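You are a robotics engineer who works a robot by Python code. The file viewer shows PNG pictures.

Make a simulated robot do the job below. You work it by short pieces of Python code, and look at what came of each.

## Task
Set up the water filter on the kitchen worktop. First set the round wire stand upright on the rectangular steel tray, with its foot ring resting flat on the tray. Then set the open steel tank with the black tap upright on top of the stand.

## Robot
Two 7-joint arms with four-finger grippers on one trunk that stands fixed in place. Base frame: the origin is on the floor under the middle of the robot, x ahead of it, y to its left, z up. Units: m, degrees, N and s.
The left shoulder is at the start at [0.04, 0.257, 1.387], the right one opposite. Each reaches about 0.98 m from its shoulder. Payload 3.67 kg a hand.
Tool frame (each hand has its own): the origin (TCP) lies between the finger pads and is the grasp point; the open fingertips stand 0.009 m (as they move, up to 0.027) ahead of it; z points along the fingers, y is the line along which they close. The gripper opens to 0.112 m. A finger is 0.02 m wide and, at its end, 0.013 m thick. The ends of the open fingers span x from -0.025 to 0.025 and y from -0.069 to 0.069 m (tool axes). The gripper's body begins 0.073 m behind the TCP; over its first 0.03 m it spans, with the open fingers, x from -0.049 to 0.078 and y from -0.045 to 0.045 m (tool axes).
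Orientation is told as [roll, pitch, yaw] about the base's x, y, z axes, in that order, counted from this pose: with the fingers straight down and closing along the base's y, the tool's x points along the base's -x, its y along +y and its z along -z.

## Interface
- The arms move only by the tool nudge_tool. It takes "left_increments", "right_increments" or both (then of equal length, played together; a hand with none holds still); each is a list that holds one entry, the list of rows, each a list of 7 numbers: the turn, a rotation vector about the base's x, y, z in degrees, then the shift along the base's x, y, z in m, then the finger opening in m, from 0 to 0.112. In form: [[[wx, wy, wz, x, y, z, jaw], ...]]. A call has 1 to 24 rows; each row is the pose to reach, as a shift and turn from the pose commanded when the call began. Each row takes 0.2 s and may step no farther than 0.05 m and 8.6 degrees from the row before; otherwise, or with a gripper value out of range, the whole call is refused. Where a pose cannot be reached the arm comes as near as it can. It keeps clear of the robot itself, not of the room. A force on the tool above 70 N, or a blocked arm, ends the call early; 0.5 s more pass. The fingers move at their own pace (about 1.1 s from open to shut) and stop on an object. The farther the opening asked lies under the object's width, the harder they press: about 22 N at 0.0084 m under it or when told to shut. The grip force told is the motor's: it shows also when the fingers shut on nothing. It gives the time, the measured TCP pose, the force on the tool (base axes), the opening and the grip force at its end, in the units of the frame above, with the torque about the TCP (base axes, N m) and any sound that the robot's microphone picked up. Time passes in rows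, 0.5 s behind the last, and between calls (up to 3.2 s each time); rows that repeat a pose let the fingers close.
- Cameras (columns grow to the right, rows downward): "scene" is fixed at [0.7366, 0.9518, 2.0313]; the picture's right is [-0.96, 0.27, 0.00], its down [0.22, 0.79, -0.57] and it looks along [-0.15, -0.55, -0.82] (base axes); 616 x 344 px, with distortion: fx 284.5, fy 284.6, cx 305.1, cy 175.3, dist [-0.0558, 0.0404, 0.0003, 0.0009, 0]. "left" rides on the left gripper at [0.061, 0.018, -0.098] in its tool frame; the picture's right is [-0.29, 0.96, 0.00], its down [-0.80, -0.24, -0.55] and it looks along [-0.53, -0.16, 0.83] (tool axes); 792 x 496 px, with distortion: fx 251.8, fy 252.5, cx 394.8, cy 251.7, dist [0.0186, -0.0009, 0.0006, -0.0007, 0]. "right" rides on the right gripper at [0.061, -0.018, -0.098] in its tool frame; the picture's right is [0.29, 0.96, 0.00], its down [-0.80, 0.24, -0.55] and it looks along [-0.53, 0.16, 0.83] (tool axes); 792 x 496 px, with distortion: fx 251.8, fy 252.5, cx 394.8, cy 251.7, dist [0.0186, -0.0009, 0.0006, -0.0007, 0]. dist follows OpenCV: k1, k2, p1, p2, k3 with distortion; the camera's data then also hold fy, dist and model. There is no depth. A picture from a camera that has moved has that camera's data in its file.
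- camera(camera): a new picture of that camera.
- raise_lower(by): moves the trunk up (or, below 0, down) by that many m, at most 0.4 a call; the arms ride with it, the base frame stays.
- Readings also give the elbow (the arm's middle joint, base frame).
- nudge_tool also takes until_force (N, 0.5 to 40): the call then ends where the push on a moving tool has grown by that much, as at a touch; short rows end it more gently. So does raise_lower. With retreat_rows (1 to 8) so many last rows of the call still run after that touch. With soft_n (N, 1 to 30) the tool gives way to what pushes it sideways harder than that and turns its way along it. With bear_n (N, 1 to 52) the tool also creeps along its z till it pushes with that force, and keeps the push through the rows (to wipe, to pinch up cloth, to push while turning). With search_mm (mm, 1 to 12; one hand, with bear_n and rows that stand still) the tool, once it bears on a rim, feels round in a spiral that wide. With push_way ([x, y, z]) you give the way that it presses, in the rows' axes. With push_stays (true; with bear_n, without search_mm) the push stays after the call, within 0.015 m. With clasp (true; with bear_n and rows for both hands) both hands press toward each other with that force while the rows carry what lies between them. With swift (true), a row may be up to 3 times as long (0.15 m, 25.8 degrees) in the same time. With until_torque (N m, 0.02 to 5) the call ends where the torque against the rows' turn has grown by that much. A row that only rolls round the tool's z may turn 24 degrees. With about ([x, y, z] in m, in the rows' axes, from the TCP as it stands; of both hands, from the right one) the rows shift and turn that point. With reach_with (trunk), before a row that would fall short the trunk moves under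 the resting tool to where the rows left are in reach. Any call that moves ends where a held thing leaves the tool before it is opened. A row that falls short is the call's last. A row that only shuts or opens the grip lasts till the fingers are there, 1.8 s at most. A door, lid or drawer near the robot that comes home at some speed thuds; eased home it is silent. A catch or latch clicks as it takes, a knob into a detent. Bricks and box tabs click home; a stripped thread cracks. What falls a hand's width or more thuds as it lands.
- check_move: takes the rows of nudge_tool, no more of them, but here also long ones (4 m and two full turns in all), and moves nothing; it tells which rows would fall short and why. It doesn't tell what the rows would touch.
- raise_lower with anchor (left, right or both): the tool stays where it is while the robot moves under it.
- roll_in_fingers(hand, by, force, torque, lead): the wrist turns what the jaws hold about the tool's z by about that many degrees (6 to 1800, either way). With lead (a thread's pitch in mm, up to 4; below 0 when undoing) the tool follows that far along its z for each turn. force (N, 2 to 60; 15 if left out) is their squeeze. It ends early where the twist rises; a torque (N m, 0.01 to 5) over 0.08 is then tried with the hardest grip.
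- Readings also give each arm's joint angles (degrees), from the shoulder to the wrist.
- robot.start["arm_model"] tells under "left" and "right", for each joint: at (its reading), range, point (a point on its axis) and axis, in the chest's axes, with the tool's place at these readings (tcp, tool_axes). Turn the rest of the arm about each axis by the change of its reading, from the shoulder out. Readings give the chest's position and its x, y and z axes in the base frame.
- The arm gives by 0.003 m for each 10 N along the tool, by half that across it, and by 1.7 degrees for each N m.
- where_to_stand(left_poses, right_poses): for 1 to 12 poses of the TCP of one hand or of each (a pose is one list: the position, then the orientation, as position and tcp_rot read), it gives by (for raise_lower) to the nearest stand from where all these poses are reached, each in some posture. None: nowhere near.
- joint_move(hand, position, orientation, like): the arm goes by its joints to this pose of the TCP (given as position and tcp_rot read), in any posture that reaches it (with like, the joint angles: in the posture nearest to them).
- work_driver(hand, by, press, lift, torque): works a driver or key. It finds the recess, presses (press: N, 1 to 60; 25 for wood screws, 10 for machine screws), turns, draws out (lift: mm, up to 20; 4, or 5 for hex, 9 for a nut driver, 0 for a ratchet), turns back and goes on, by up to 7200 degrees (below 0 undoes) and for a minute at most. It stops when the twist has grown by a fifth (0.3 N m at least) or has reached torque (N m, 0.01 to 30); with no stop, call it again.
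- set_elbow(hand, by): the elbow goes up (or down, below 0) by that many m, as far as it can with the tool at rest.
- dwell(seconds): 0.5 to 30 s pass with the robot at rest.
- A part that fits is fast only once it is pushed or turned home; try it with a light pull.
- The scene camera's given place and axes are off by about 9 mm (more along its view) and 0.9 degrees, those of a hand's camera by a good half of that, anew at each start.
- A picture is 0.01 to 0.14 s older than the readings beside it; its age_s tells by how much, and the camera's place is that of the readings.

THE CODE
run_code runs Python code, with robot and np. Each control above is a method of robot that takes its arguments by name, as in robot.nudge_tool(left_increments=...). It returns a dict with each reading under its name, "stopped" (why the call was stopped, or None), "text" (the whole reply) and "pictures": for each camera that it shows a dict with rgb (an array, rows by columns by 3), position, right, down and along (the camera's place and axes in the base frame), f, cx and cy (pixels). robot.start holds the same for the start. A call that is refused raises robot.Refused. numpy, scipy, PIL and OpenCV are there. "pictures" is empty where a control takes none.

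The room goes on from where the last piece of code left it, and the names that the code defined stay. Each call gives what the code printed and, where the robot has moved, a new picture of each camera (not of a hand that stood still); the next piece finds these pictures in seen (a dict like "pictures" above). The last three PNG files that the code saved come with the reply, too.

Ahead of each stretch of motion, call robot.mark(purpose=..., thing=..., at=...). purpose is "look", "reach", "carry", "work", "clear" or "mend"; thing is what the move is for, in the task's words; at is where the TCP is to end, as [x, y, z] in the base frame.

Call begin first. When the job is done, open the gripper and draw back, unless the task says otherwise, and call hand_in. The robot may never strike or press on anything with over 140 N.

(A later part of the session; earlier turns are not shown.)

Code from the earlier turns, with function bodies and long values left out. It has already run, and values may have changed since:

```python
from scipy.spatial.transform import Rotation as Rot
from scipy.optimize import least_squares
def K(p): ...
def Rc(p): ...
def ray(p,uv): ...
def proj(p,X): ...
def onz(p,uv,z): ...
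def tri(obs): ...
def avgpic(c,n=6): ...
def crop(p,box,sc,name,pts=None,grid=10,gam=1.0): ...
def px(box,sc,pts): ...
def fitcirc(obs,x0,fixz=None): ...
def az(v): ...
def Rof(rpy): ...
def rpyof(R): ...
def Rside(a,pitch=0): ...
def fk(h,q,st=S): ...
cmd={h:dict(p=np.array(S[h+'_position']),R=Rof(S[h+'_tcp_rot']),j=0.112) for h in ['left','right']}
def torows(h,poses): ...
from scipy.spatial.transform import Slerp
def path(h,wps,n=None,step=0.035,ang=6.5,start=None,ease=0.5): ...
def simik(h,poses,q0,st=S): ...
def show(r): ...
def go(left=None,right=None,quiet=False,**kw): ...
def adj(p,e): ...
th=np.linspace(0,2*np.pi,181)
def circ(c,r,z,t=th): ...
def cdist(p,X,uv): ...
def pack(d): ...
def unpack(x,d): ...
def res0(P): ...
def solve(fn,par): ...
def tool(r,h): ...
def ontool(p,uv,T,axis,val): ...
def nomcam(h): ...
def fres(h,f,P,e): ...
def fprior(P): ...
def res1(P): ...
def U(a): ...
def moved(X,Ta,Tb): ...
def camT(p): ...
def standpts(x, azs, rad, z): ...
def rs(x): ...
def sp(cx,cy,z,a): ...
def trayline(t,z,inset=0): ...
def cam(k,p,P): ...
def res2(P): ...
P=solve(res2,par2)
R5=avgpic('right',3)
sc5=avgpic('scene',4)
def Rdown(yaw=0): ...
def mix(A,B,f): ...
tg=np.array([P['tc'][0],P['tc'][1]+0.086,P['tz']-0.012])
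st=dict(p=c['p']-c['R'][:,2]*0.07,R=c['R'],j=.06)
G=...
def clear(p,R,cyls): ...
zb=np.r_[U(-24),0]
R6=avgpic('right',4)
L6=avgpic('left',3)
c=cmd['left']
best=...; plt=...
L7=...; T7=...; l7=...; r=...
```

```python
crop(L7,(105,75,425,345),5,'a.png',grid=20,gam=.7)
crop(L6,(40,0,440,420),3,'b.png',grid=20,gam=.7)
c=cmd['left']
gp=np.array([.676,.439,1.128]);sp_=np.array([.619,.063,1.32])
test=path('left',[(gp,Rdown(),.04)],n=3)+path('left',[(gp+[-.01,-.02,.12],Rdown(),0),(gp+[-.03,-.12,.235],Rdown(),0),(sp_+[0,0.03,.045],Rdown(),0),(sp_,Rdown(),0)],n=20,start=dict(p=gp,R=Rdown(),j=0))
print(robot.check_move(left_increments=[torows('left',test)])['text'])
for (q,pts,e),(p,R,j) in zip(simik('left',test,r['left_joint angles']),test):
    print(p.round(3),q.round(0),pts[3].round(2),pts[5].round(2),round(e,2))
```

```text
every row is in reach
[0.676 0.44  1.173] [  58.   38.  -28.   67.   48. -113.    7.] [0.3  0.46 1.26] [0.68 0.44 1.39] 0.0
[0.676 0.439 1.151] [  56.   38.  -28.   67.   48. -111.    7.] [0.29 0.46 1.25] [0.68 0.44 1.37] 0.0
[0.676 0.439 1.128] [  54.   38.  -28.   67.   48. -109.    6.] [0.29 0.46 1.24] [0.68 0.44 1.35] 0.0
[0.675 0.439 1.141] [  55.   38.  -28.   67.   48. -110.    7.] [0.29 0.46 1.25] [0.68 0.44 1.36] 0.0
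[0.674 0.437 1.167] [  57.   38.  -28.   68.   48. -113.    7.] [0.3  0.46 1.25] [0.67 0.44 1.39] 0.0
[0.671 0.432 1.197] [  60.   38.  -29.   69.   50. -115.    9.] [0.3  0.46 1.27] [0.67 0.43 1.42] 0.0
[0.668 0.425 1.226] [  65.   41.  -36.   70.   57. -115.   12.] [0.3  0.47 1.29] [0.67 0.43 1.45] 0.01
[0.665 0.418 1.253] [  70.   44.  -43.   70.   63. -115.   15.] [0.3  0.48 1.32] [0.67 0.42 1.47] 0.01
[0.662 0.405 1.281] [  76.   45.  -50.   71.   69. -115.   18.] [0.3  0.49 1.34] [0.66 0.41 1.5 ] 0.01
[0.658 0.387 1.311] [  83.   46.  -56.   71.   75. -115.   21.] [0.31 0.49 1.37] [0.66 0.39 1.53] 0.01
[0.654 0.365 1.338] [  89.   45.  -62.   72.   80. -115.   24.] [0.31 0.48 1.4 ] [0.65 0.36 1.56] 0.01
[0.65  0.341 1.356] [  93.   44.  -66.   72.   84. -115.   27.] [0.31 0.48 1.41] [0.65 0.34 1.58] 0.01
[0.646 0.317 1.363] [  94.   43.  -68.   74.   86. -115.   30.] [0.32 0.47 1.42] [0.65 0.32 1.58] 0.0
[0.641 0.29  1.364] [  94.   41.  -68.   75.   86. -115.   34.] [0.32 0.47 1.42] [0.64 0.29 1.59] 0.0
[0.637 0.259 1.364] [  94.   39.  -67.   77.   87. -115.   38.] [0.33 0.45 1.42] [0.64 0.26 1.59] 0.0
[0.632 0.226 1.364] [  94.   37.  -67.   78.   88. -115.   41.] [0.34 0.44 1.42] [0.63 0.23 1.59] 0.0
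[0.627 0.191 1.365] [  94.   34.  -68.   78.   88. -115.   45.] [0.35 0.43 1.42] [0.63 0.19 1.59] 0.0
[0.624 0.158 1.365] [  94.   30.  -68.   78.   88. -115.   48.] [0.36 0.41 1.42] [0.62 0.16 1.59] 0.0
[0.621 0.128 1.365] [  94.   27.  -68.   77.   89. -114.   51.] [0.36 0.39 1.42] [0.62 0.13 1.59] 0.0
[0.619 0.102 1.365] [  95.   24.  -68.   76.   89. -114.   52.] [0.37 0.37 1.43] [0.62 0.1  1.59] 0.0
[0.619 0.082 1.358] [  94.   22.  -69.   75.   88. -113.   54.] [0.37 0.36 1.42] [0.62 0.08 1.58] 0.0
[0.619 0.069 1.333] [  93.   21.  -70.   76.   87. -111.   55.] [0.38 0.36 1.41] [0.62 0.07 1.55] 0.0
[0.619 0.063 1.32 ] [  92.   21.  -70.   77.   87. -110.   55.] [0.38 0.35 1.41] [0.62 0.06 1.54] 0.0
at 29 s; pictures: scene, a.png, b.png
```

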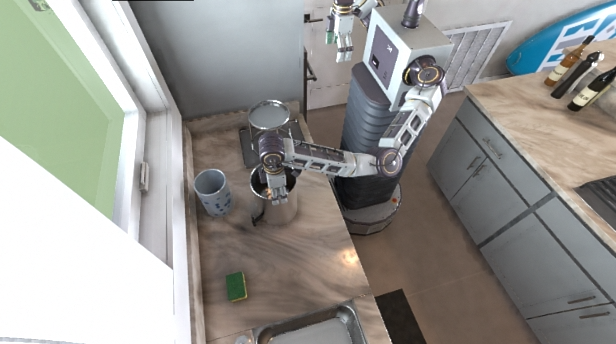

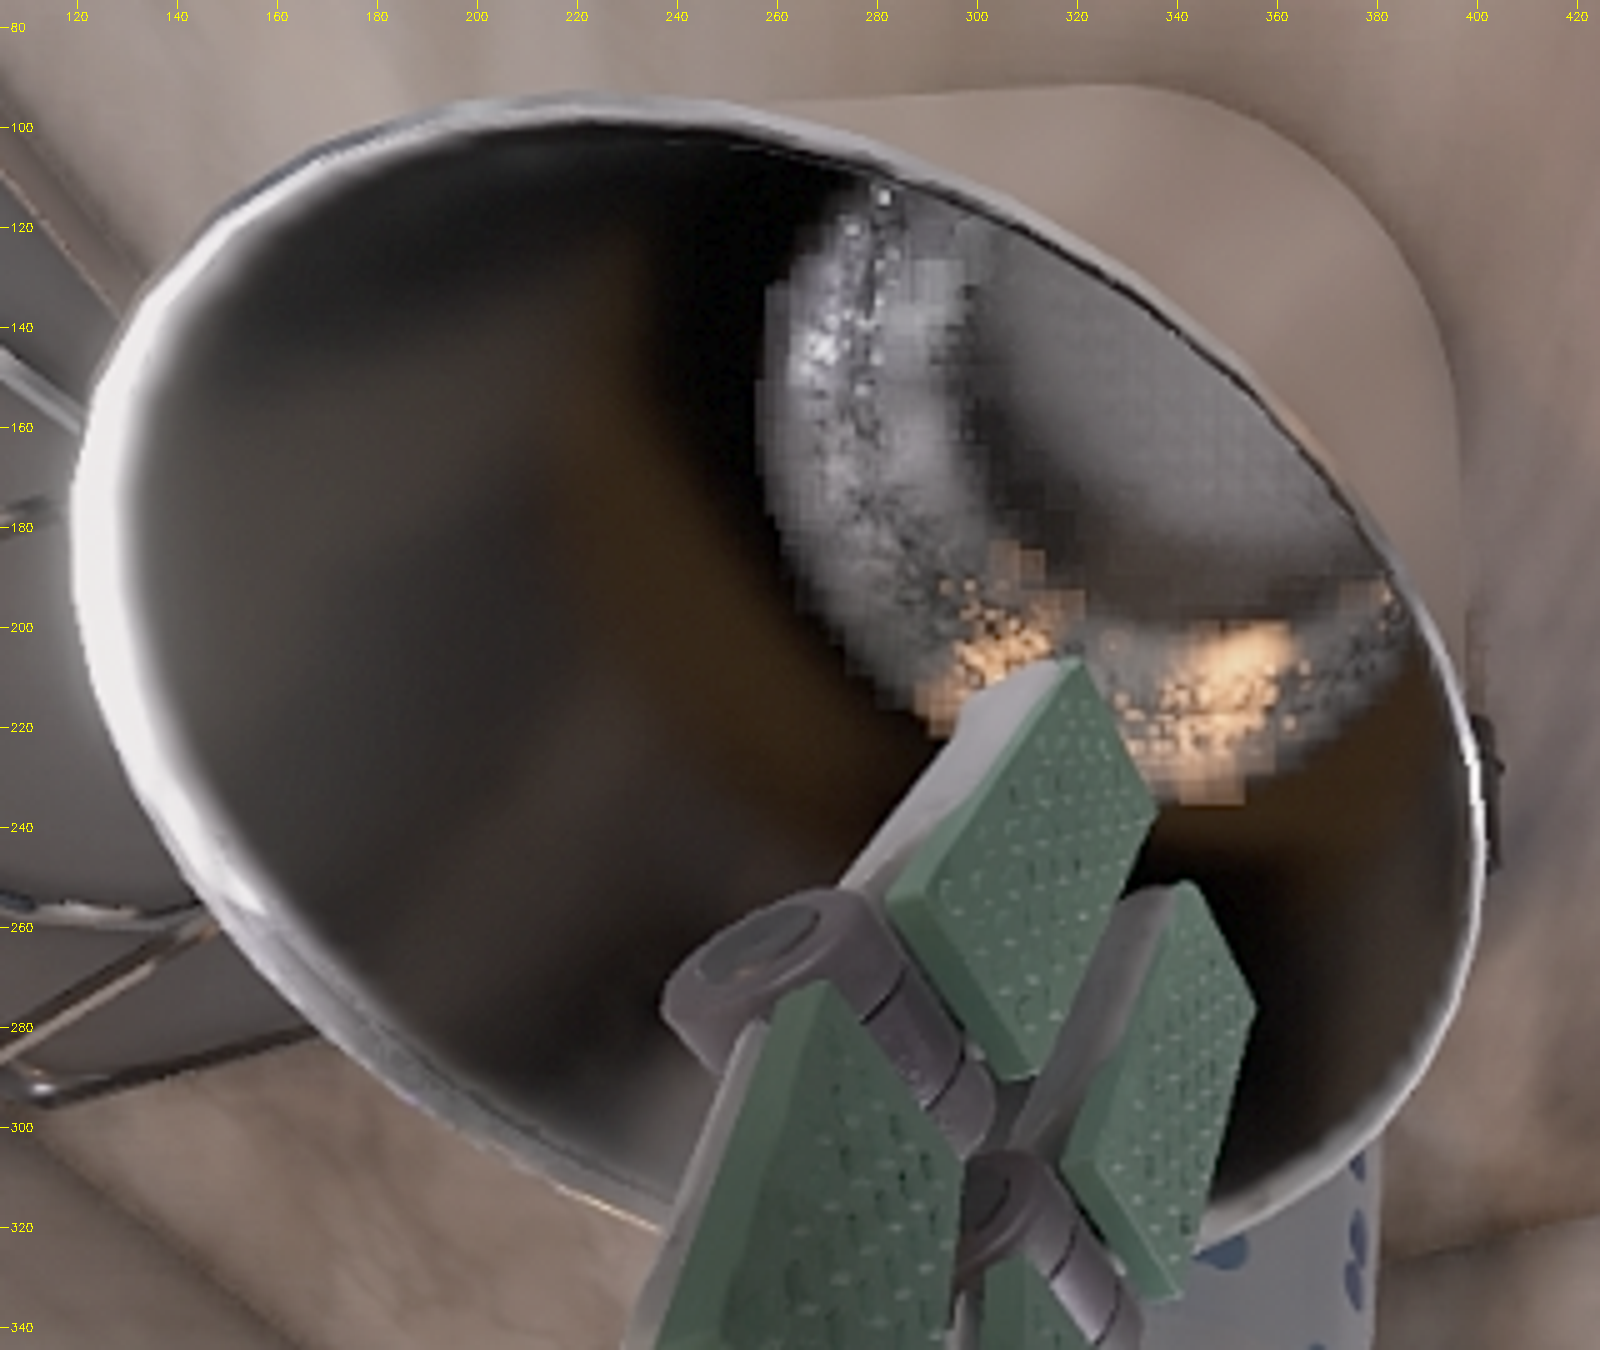

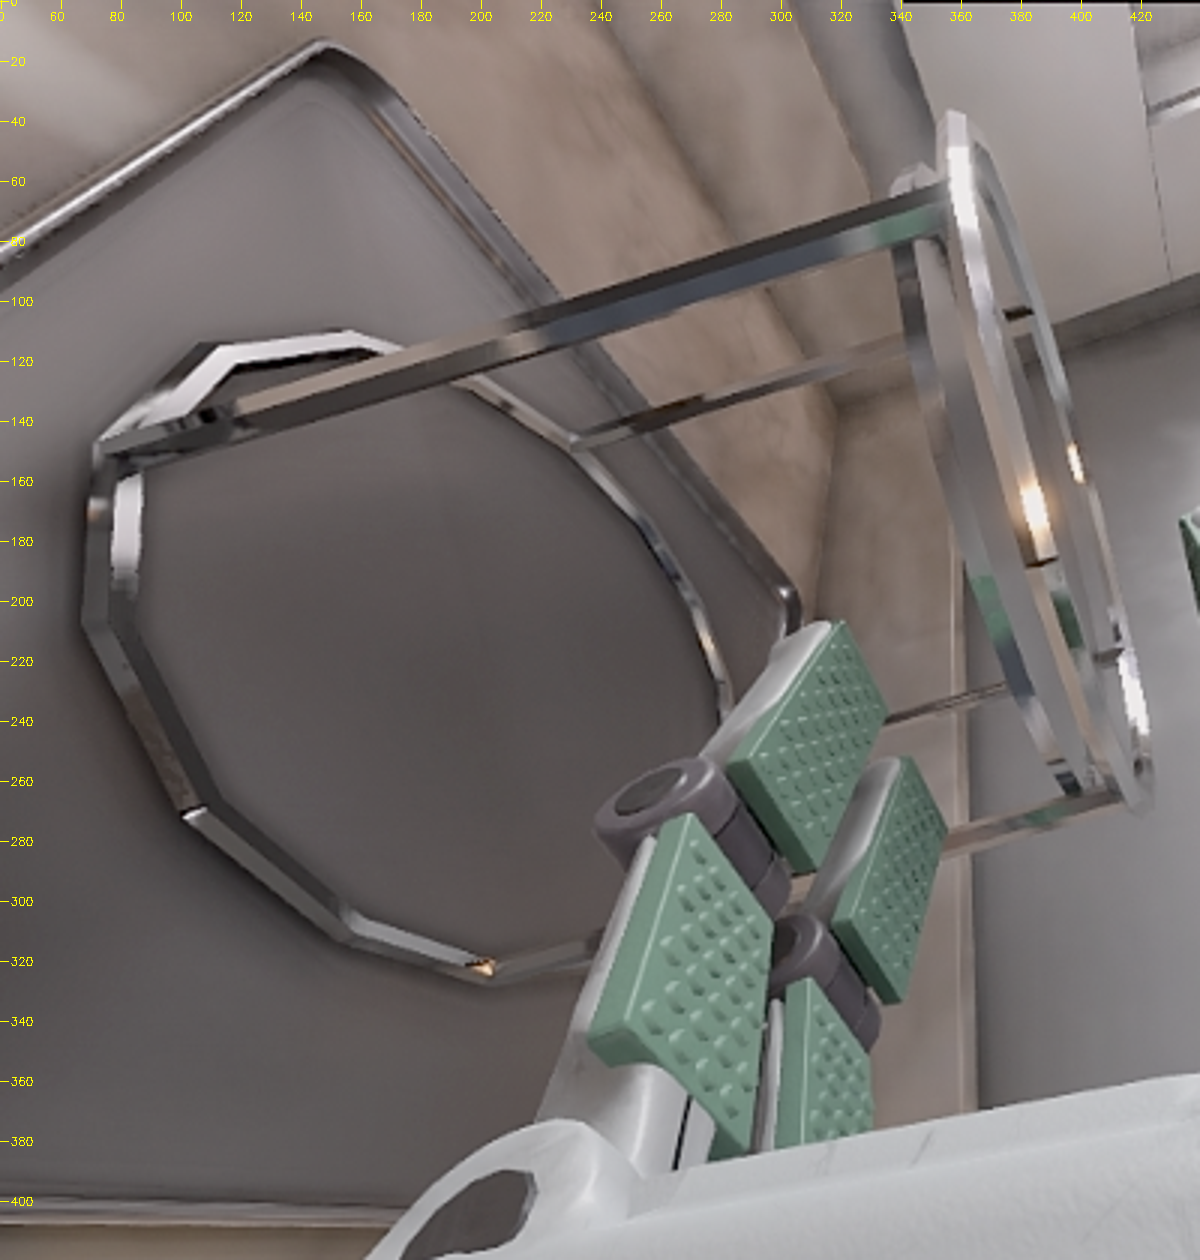

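```python
rimL7=px((105,75),5,[(75,520),(90,385),(145,290),(215,215),(320,145),(440,107),(600,93),(750,105),(900,160),(1100,262),(1270,388),(1390,555),(1455,690),(1485,850),(1475,980),(1425,1090),(1330,1190),(1230,1245),(650,1228),(440,1115),(300,1015),(190,890),(110,720)])
botL7=px((105,75),5,[(1130,84),(1230,108),(1330,168),(1410,260),(1452,370),(1463,470)])
for z in (1.143,1.145,1.147): print(z,fitcirc([(l7,rimL7)],[.676,.354,.088,z],z))
tc7=fitcirc([(l7,rimL7)],[.676,.354,.088,z],1.145)[0]
print('bottom r',np.linalg.norm(onz(l7,botL7,.918)[:,:2]-tc7[:2],axis=1))
gp=np.array([tc7[0],tc7[1]+.084,1.126]);print(gp)
assert np.linalg.norm(gp-[.676,.438,1.126])<.005
off=cmd['left']['p']-T7[0];print(off)
robot.mark(purpose='reach',thing='open steel tank',at=gp.tolist())
pl=path('left',[(gp+off*.5,Rdown(),.04)],n=5)
r=go(left=pl+[(pl[-1][0],Rdown(),.04),(pl[-1][0],Rdown(),0.0)])
L8=avgpic('left',3);R8=avgpic('right',3);sc8=avgpic('scene',4);T8=tool(r,'left')
```

```text
1.143 (array([0.6776, 0.3531, 0.0908]), np.float64(0.0007563814840532898))
1.145 (array([0.6767, 0.3545, 0.0896]), np.float64(0.0007463716692127362))
1.147 (array([0.6758, 0.356 , 0.0884]), np.float64(0.0007363618543721812))
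bottom r [0.0878 0.0877 0.088  0.0884 0.0878 0.0887]
[0.6767 0.4385 1.126 ]
[0.0009 0.0002 0.0022]
stopped: None
time_s: 30.8
left_position: [0.6794, 0.4389, 1.1255]
left_tcp_rot: [-0.3, 0.0, -0.1]
left_force: [0.1, -0.4, 0.8]
left_mean force: [-0.21, -0.44, 0.26]
left_ft_torque: [0.02, 0.02, 0.02]
left_width: 0.0083
left_gripper_force: 21.6
left_joint angles: [55.5, 40.6, -33.1, 68.3, 52.6, -107.0, 8.7]
left_elbow: [0.2849, 0.4706, 1.2533]
right_position: [0.3465, 0.0642, 1.4554]
right_tcp_rot: [0.0, 0.1, 0.0]
right_force: [0.6, -0.4, -0.5]
right_mean force: [0.19, 0.1, -0.06]
right_ft_torque: [0.02, 0.04, 0.02]
right_width: 0.1116
right_gripper_force: 0.0
right_joint angles: [137.0, 17.5, -92.5, 101.6, -44.0, 92.5, -95.8]
right_elbow: [0.2744, -0.3291, 1.6419]
left joints allow a turn about the tool's z of: [180.0, -170.0]
trunk travel left (down, up): [-0.508, 0.006]
chest position: [0.0055, 0.0029, 1.3863]
chest axes: [[1.0, -0.0001, -0.0045], [0.0001, 1.0, -0.0014], [0.0045, 0.0014, 1.0]]
at 31 s; pictures: scene, left
```

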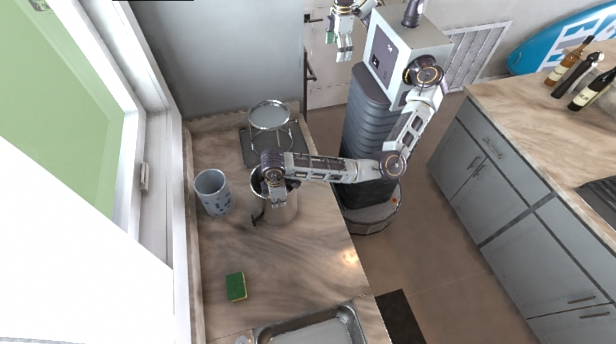

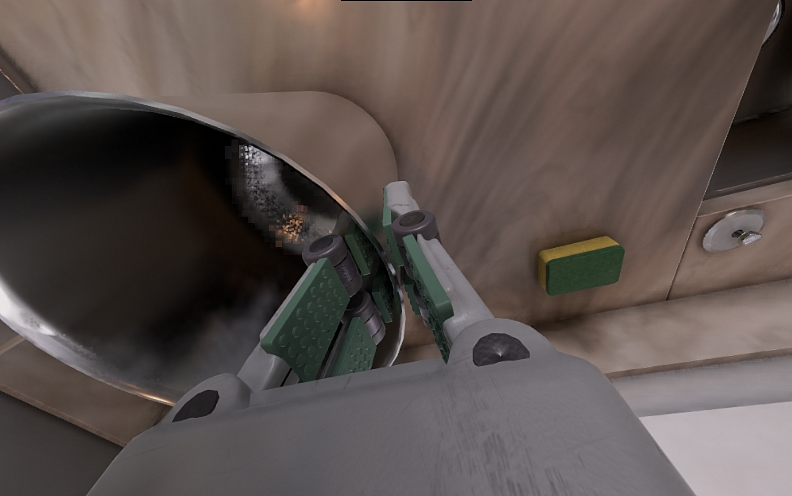

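```python
robot.mark(purpose='carry',thing='open steel tank',at=[0.621,0.063,1.315])
c=cmd['left']
pl=[(c['p']+[0,0,dz],c['R'],0.0) for dz in [.004,.013,.027,.042,.054,.06]]
r=go(left=pl)
L9=avgpic('left',3);R9=avgpic('right',3);sc9=avgpic('scene',4);T9=tool(r,'left')
l8=adj(L8,P['eL'])
X=np.r_[circ(tc7,.0896,1.145),circ(tc7,.088,.918)]
crop(L8,(0,60,480,440),3,'a.png',grid=50,gam=.7,pts=proj(l8,X))
crop(L9,(0,60,480,440),3,'b.png',grid=50,gam=.7,pts=proj(l8,X))
```

```text
stopped: None
time_s: 33.2
left_position: [0.6766, 0.4412, 1.186]
left_tcp_rot: [0.2, 0.0, -0.1]
left_force: [-0.1, 1.3, -10.5]
left_ft_torque: [0.73, 0.02, 0.03]
left_width: 0.0083
left_gripper_force: 21.9
left_joint angles: [61.3, 41.9, -34.9, 69.4, 55.2, -111.9, 10.0]
left_elbow: [0.2936, 0.4784, 1.2785]
right_position: [0.3463, 0.0661, 1.4553]
right_tcp_rot: [-0.1, 0.1, 0.0]
right_force: [1.0, 0.8, -0.2]
right_ft_torque: [0.0, 0.02, -0.01]
right_width: 0.1116
right_gripper_force: 0.0
right_joint angles: [137.0, 17.6, -92.5, 101.8, -43.9, 92.5, -95.7]
right_elbow: [0.2769, -0.3324, 1.6395]
left joints allow a turn about the tool's z of: [180.0, -160.0]
trunk travel left (down, up): [-0.508, 0.006]
chest position: [0.0072, 0.0035, 1.3865]
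chest axes: [[1.0, 0.0, -0.0056], [0.0, 1.0, -0.0022], [0.0056, 0.0022, 1.0]]
at 33 s; pictures: scene, left, a.png, b.png
```

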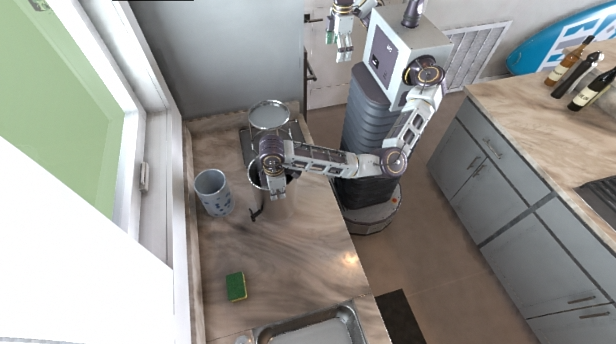

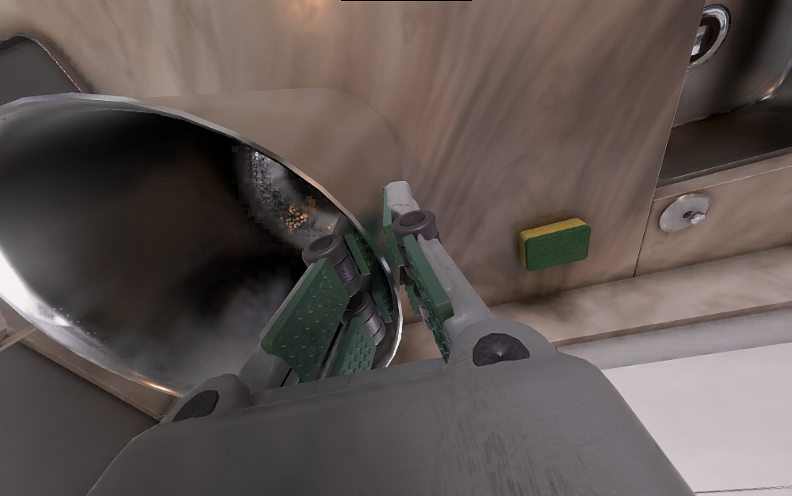

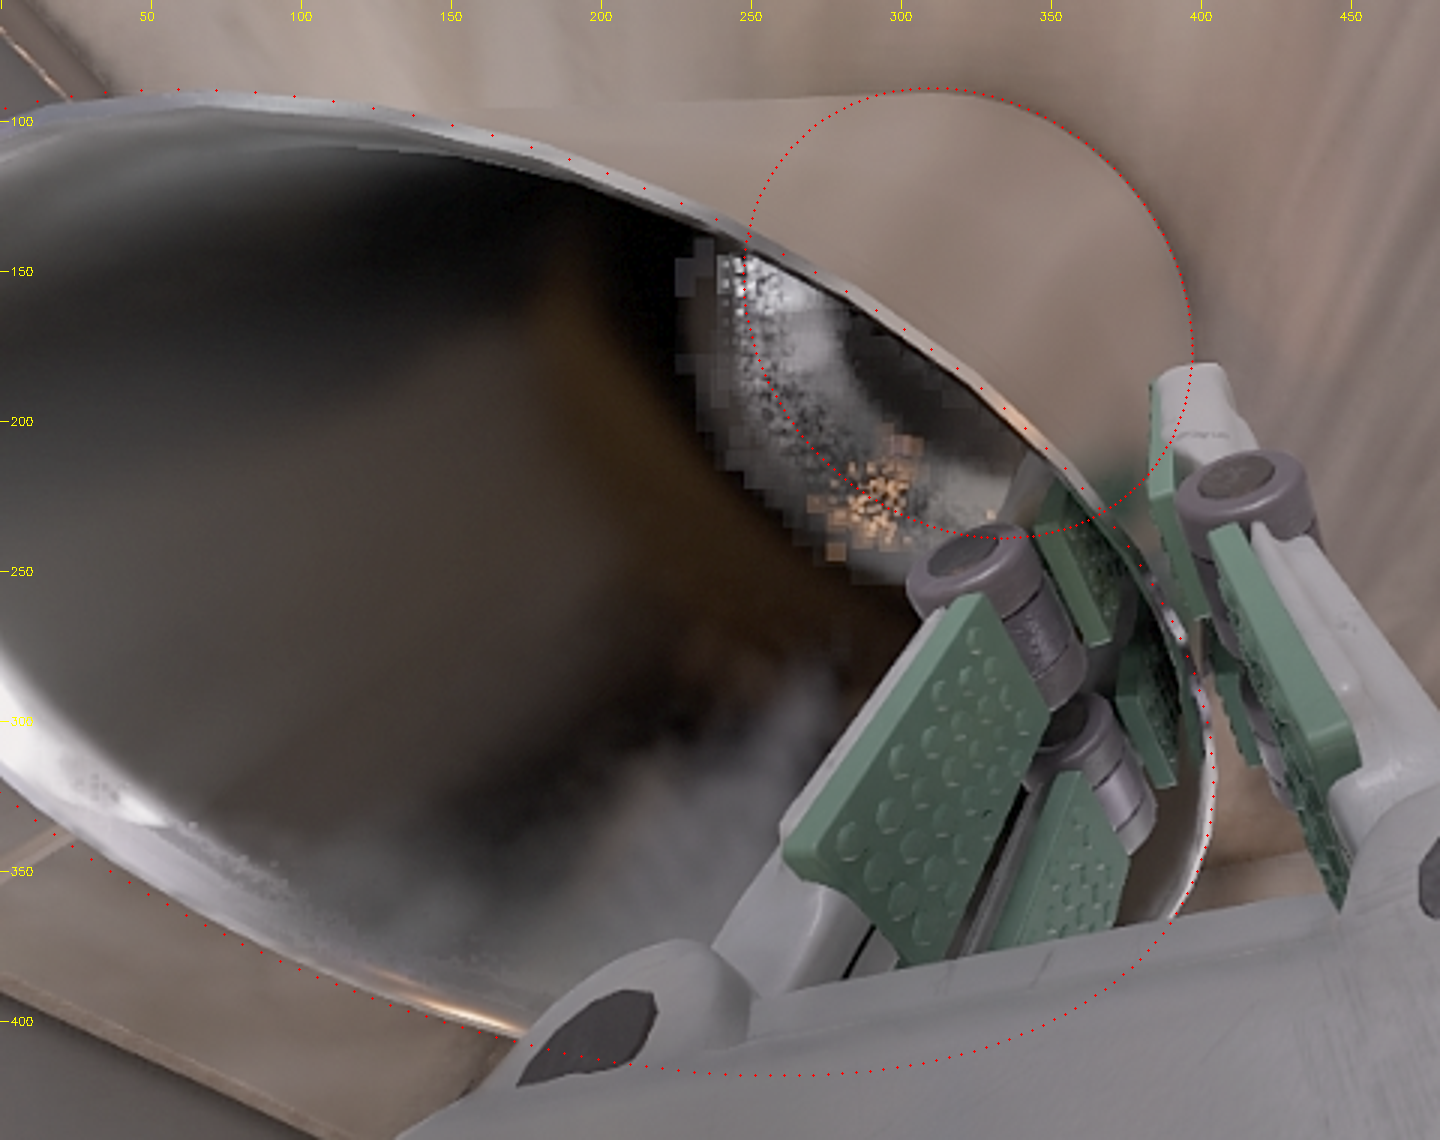

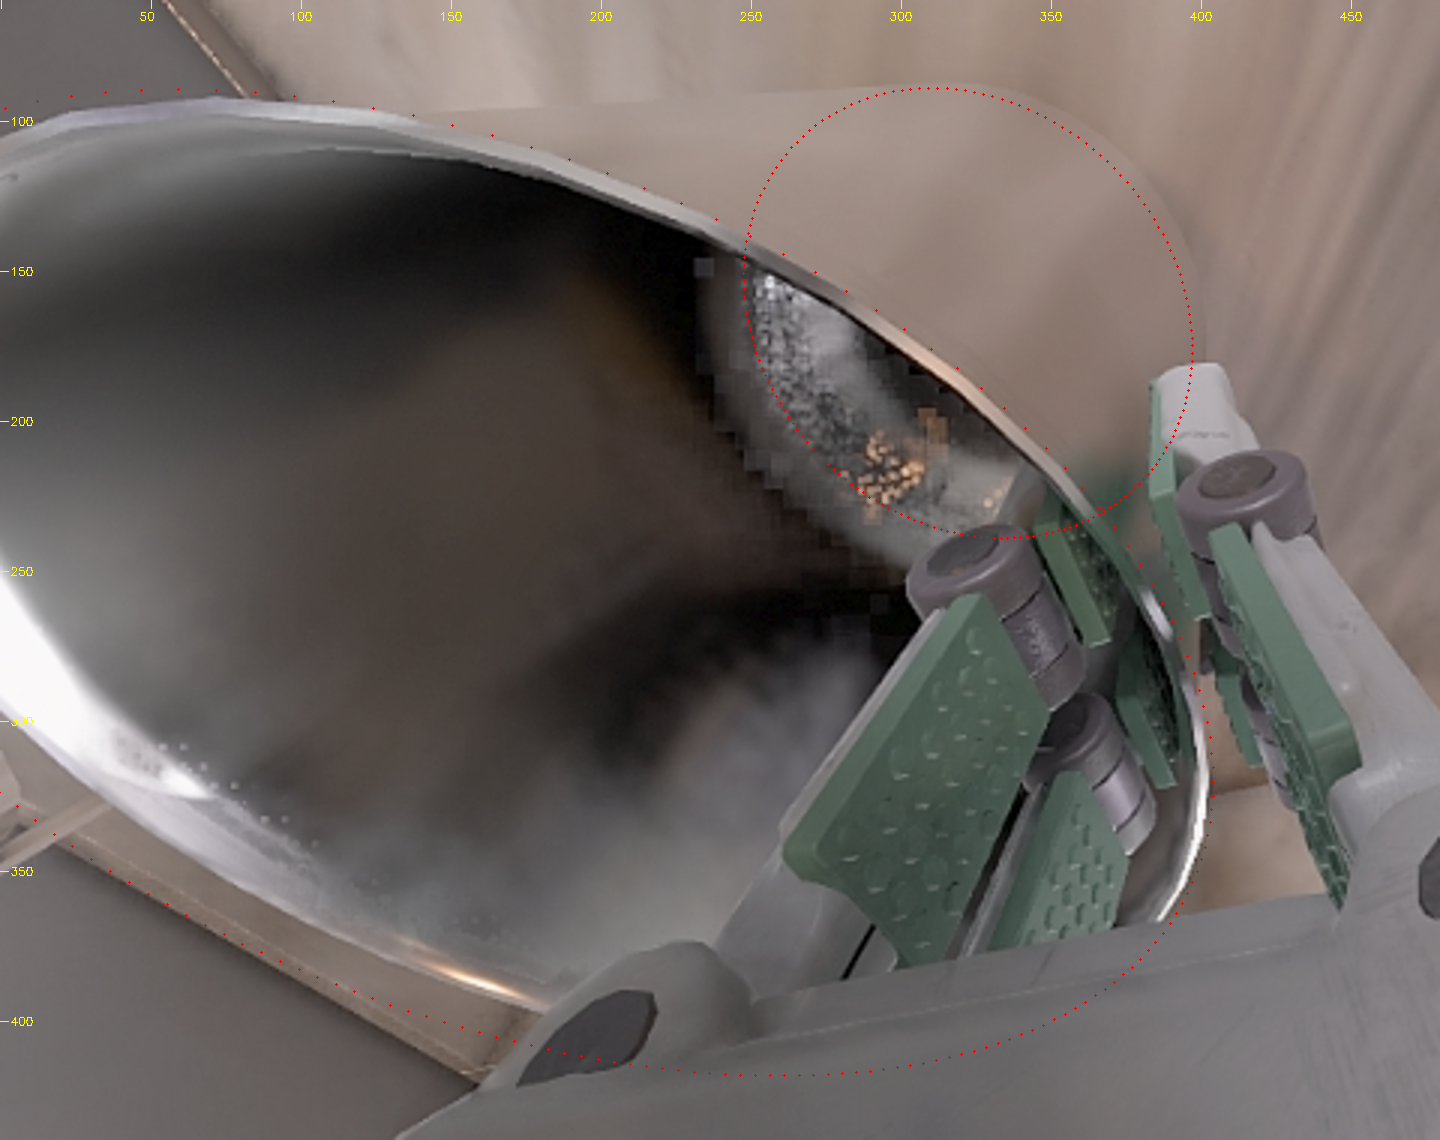

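```python
L9b=avgpic('left',3)
d=np.abs(L9b['rgb'].astype(int)-L9['rgb']).mean(2);print('diff',d[280:400,0:180].mean(),d[300:400,600:780].mean())
rim8=px((0,60),3,[(70,101),(200,91),(350,102),(520,143),(700,214),(850,290),(1000,398),(1120,525),(1190,640),(1216,780),(1205,865),(1175,918),(520,1037),(350,980),(200,915),(100,855),(0,778)])
bot8=px((0,60),3,[(930,92),(1020,105),(1100,155),(1160,228),(1188,310)])
rim9=px((0,60),3,[(70,113),(220,96),(400,115),(560,155),(740,238),(900,335),(1050,463),(1140,575),(1207,760),(1200,850),(1165,918),(545,1008),(350,935),(200,858),(100,792),(0,712)])
bot9=px((0,60),3,[(950,82),(1030,95),(1100,135),(1155,195),(1190,265),(1205,340)])
def r78(x): return np.r_[cdist(l7,circ(x[:2],x[2],x[3]),rimL7),cdist(l8,circ(x[5:7],x[2],x[3]),rim8),cdist(l7,circ(x[:2],x[4],.918),botL7),cdist(l8,circ(x[5:7],x[4],.918),bot8)]
s=least_squares(r78,[.677,.354,.089,1.145,.087,.677,.354]);print(s.x,s.fun.std());RR,RB,HT=s.x[2],s.x[4],s.x[3]-.918
A=np.degrees(th)
def tankpts(x,rad,z,a=A): return standpts(np.r_[x[:5],0],a,rad,z)
def fittank(obs,x0):
    def f(x): return np.concatenate([cdist(c,tankpts(x,*((RR,0) if k=='rim' else (RB,-HT))),uv)*w for c,k,uv,w in obs])
    s=least_squares(f,x0,x_scale=[.001,.001,.001,.3,.3]);print('tank',s.x,'bottom',tankpts(s.x,0,-HT)[0],'rms',s.fun.std());return s.x
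l9=adj(L9,P['eL'])
x8=fittank([(l8,'rim',rim8,1),(l8,'bot',bot8,1.5)],[.677,.354,1.145,0,0])
x9=fittank([(l9,'rim',rim9,1),(l9,'bot',bot9,1.5)],[.677,.354,1.2,0,0])
r6=adj(R6,P['eR']);l6=adj(L6,P['eL'])
tR6=px((250,120),6,[(370,573),(250,590),(160,648),(132,893),(207,968),(305,1018),(408,1040),(507,1030),(590,994),(643,930),(663,850),(648,770)]);tR6a=np.array([189,211.5,234,301.5,324,346.5,9,31.5,54,76.5,99,121.5])
fL6=px((40,0),3,[(115,452),(218,357),(350,340),(580,442),(645,520),(695,610),(722,690),(105,625),(200,808),(348,925),(488,970)]);fL6a=np.array([99,76.5,54,9,-13.5,-36,-58.5,121.5,144,166.5,189])
tL6=px((40,0),3,[(1035,312),(1048,560),(962,205),(1125,655),(1135,795)]);tL6a=np.array([9,144,99,279,189])
H=P['zt']-P['zf']
def full(x): return np.r_[x[:3],0,0,x[3]]
fl=lambda x:np.r_[(proj(l6,standpts(full(x),fL6a,P['rf'],-H))-fL6).ravel()/2,(proj(l6,standpts(full(x),tL6a,P['rt'],0))-tL6).ravel()/2]
fr=lambda x:(proj(r6,standpts(full(x),tR6a,P['rt'],0))-tR6).ravel()
for f in (fl,fr,lambda x:np.r_[fl(x),fr(x)]):
    s=least_squares(f,[.62,-.02,1.12,0]);print(s.x,s.fun.std())
xs=s.x
```

```text
diff 5.708950617283951 10.712833333333334
[0.6772 0.3532 0.0906 1.1433 0.089  0.6778 0.3538] 0.8392338397652191
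tank [ 0.6778  0.3538  1.1433  0.0424 -0.0279] bottom [0.6779 0.354  0.918 ] rms 0.7339027607048855
tank [0.6749 0.3527 1.2009 2.2067 0.3046] bottom [0.6737 0.3614 0.9757] rms 0.9102983224572441
[ 0.6196 -0.0254  1.1208  1.2376] 0.5893481827897336
[ 0.6201 -0.0233  1.1243  1.8277] 0.6920257436306203
[ 0.6203 -0.0248  1.1214  1.6135] 0.7679936616029791
at 33 s; pictures: none, as the robot has not moved
```

```python
c=cmd['left'];B9=tankpts(x9,0,-HT)[0];rv=-np.array([x9[3],x9[4],0])
def tp(B,f):
    dR=Rot.from_rotvec(rv*f,degrees=True)
    return (c['p']+np.array(B)+dR.apply(T9[0]-B9)-T9[0],dR.as_matrix()@c['R'],0.0)
pl=path('left',[tp((.668,.335,1.09),.4),tp((.655,.24,1.162),.8),tp((.63,.05,1.168),1),tp((xs[0],xs[1],1.139),1)],n=22)
t=robot.check_move(left_increments=[torows('left',pl)])['text'];print(t,pl[-1][0]);assert t=='every row is in reach'
robot.mark(purpose='carry',thing='open steel tank',at=(pl[-1][0]-[0,0,.028]).tolist())
r=go(left=pl)
L10=avgpic('left',4);R10=avgpic('right',4);sc10=avgpic('scene',6);T10=tool(r,'left')
crop(L10,(0,60,480,440),3,'a.png',grid=50,gam=.7)
crop(R10,(230,190,390,380),7,'b.png',gam=.8)
crop(sc10,(225,45,325,170),9,'c.png')
```

```text
every row is in reach [0.6227 0.0605 1.3471]
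stopped: None
time_s: 38.1
left_position: [0.6229, 0.0603, 1.3465]
left_tcp_rot: [-2.2, -0.1, -0.2]
left_force: [-0.4, 0.1, -8.4]
left_ft_torque: [0.8, 0.05, 0.0]
left_width: 0.0083
left_gripper_force: 21.6
left_joint angles: [103.0, 23.2, -82.8, 76.1, 99.9, -102.6, 54.8]
left_elbow: [0.366, 0.3644, 1.465]
right_position: [0.347, 0.0644, 1.4542]
right_tcp_rot: [0.0, 0.1, 0.0]
right_force: [0.0, -0.6, 0.1]
right_ft_torque: [-0.01, 0.0, -0.04]
right_width: 0.1116
right_gripper_force: 0.1
right_joint angles: [137.3, 17.4, -92.7, 101.6, -43.7, 92.4, -95.9]
right_elbow: [0.2755, -0.3318, 1.6386]
left joints allow a turn about the tool's z of: [220.0, -120.0]
trunk travel left (down, up): [-0.508, 0.006]
chest position: [0.0083, 0.0002, 1.386]
chest axes: [[1.0, 0.0, -0.0056], [0.0, 1.0, -0.0006], [0.0056, 0.0006, 1.0]]
at 38 s; pictures: scene, left, a.png, b.png, c.png
```

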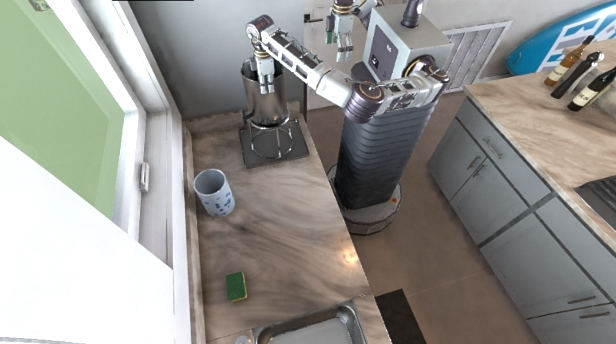

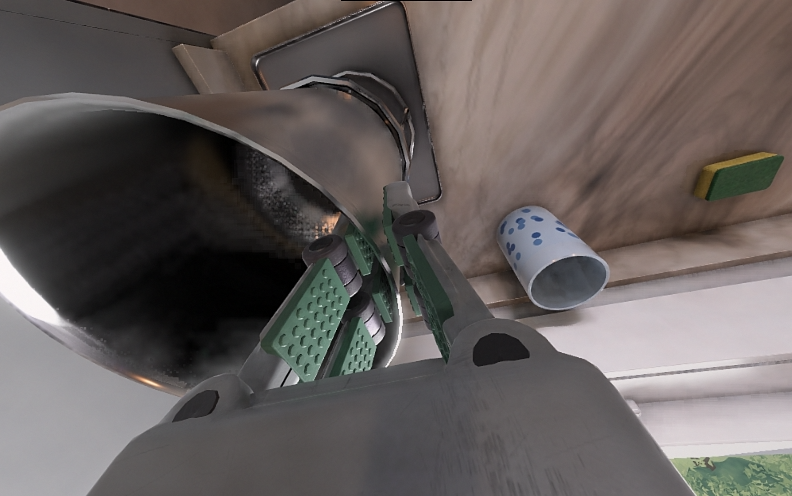

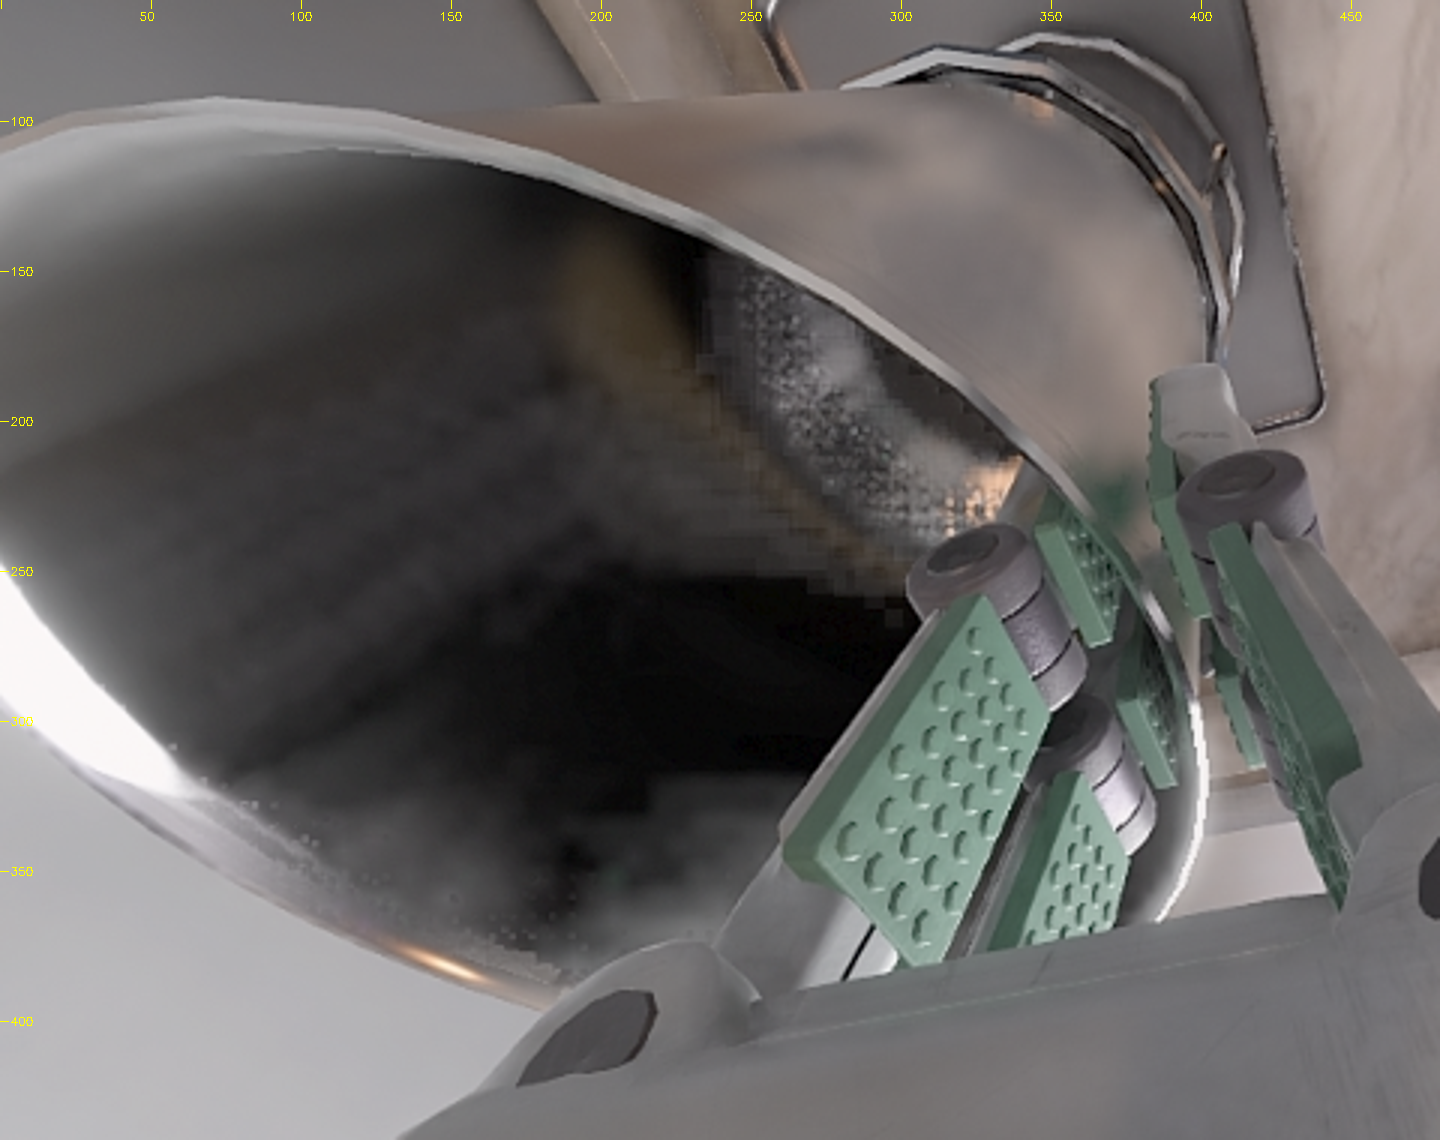

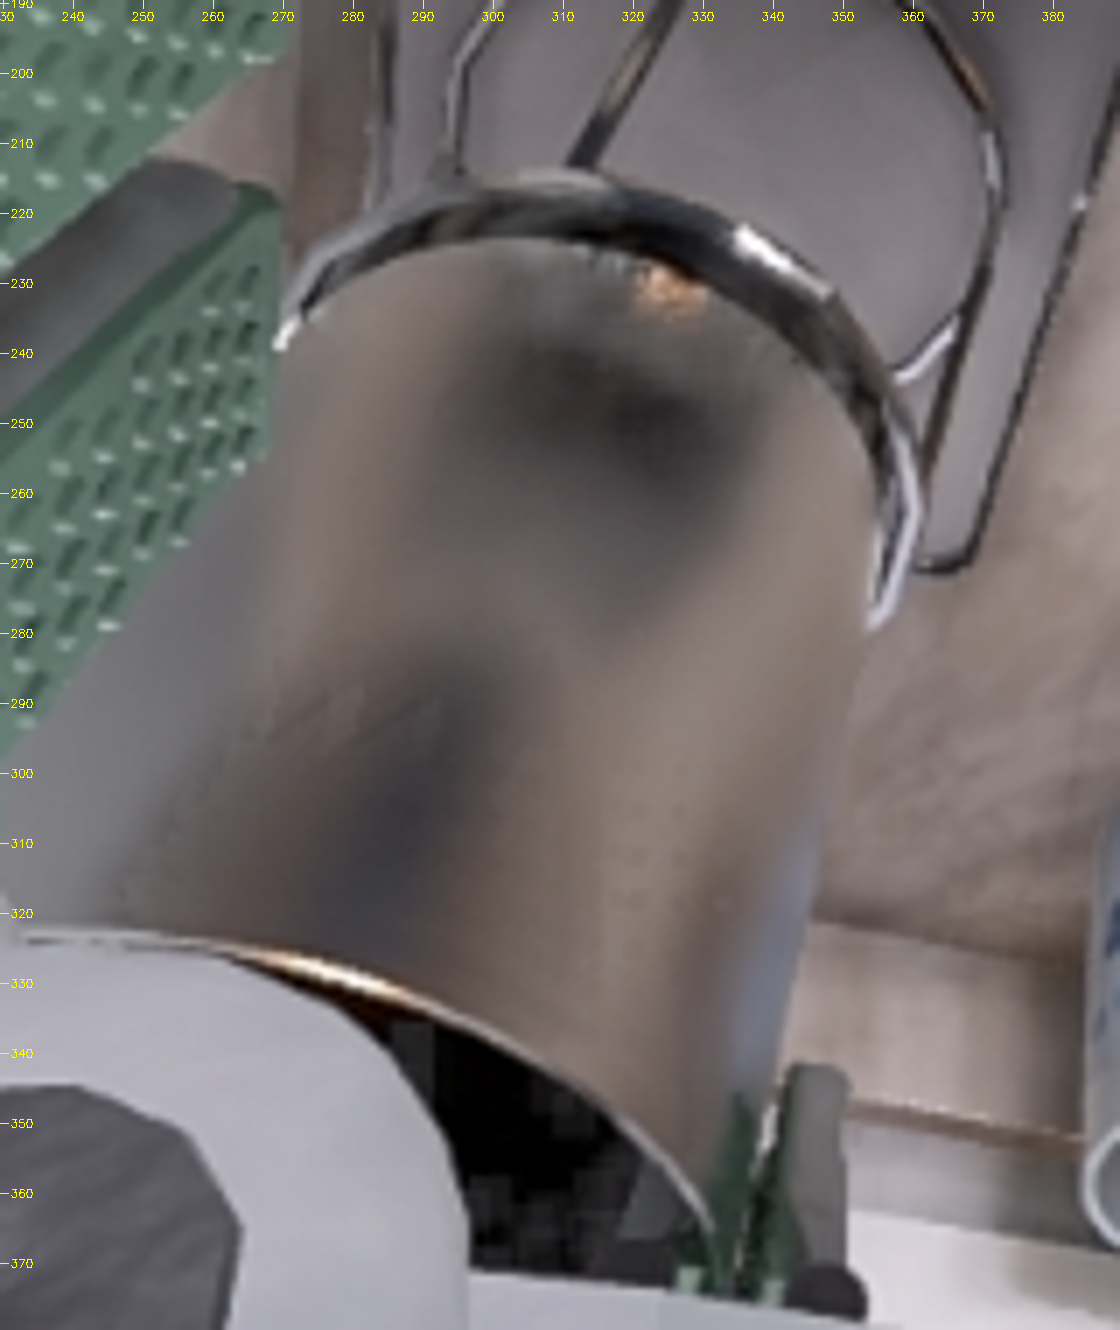

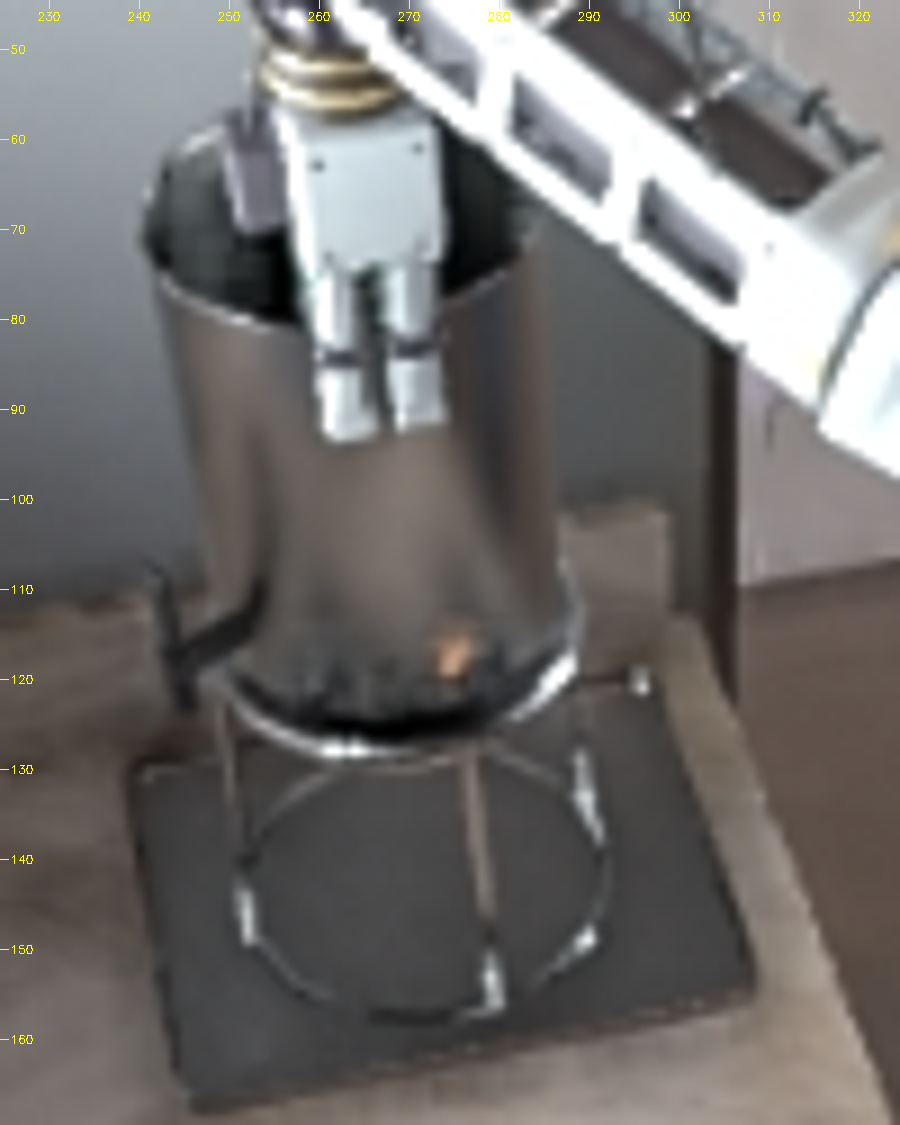

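```python
l10=adj(L10,P['eL']);r10=adj(R10,P['eR'])
bot10=px((0,60),3,[(950,82),(1030,95),(1100,135),(1155,195),(1190,265),(1205,340)])
botR10=px((230,190),7,[(310,318),(370,272),(450,243),(540,238),(630,254),(720,295),(800,355),(855,435),(875,510)])
rimR10=px((230,190),7,[(60,927),(200,938),(330,962),(470,1018),(580,1085),(680,1178)])
x10=fittank([(l10,'rim',rim9,1),(l10,'bot',bot10,1.5)],[.62,-.025,1.36,0,0])
x10b=fittank([(l10,'rim',rim9,1),(l10,'bot',bot10,1.5),(r10,'bot',botR10,1.5),(r10,'rim',rimR10,1.5)],[.62,-.025,1.36,0,0])
zb_=tankpts(x10b,0,-HT)[0][2]
ringL10=px((0,60),3,[(938,54),(1047,68),(1138,128),(1200,212),(1222,305)]);ra=np.array([166.5,144,121.5,99,76.5])
print('ring from L',(onz(l10,ringL10,xs[2])-circ([0,0],P['rt'],0,np.radians(ra+xs[3]))))
ringR10=px((230,190),7,[(575,178),(722,218),(835,300),(897,410),(915,505)]);rb=np.array([189,166.5,144,121.5,99])
print('ring from R',(onz(r10,ringR10,xs[2])-circ([0,0],P['rt'],0,np.radians(rb+xs[3]))))
print('ring from R6',(onz(r10,tR6,xs[2])-circ([0,0],P['rt'],0,np.radians(tR6a+xs[3]))).mean(0))
print('bottom from R',fitcirc([(r10,botR10)],[.62,-.02,.087,0],zb_))
print('bottom from L',fitcirc([(l10,bot10)],[.62,-.02,.087,0],zb_))
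for cm,uv in((r10,botR10),(l10,bot10)):
    Q=onz(cm,uv,zb_)[:,:2]-xs[:2];print([(round(az(q))%360,round(float(np.linalg.norm(q)),4)) for q in Q])
crop(L10,(270,60,430,195),8,'a.png',gam=.7,pts=np.r_[proj(l10,circ(xs,P['rt'],xs[2])),proj(l10,tankpts(x10,RB,-HT))])
```

```text
tank [ 0.6222 -0.0265  1.3658 -0.3147  0.0558] bottom [ 0.622  -0.0277  1.1405] rms 0.9104141988461946
tank [ 0.6223 -0.0263  1.3661 -0.2068  0.0898] bottom [ 0.6219 -0.0271  1.1408] rms 1.0643555160512654
ring from L [[ 0.6207 -0.0263  1.1214]
 [ 0.6212 -0.0248  1.1214]
 [ 0.6214 -0.0256  1.1214]
 [ 0.6206 -0.0255  1.1214]
 [ 0.6197 -0.0264  1.1214]]
ring from R [[ 0.6177 -0.0227  1.1214]
 [ 0.6179 -0.0208  1.1214]
 [ 0.6194 -0.0211  1.1214]
 [ 0.6234 -0.023   1.1214]
 [ 0.6205 -0.0247  1.1214]]
ring from R6 [ 0.6211 -0.0241  1.1214]
bottom from R (array([ 0.6162, -0.0245,  0.0849]), np.float64(0.0001740611207355783))
bottom from L (array([ 0.621 , -0.0268,  0.0876]), np.float64(0.00036407114686519523))
[(238, 0.0868), (223, 0.0876), (207, 0.0886), (192, 0.0889), (177, 0.0891), (161, 0.0884), (144, 0.0885), (125, 0.0874), (108, 0.0863)]
[(164, 0.0861), (146, 0.0863), (128, 0.0859), (111, 0.0853), (92, 0.085), (73, 0.0862)]
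at 38 s; pictures: a.png
```

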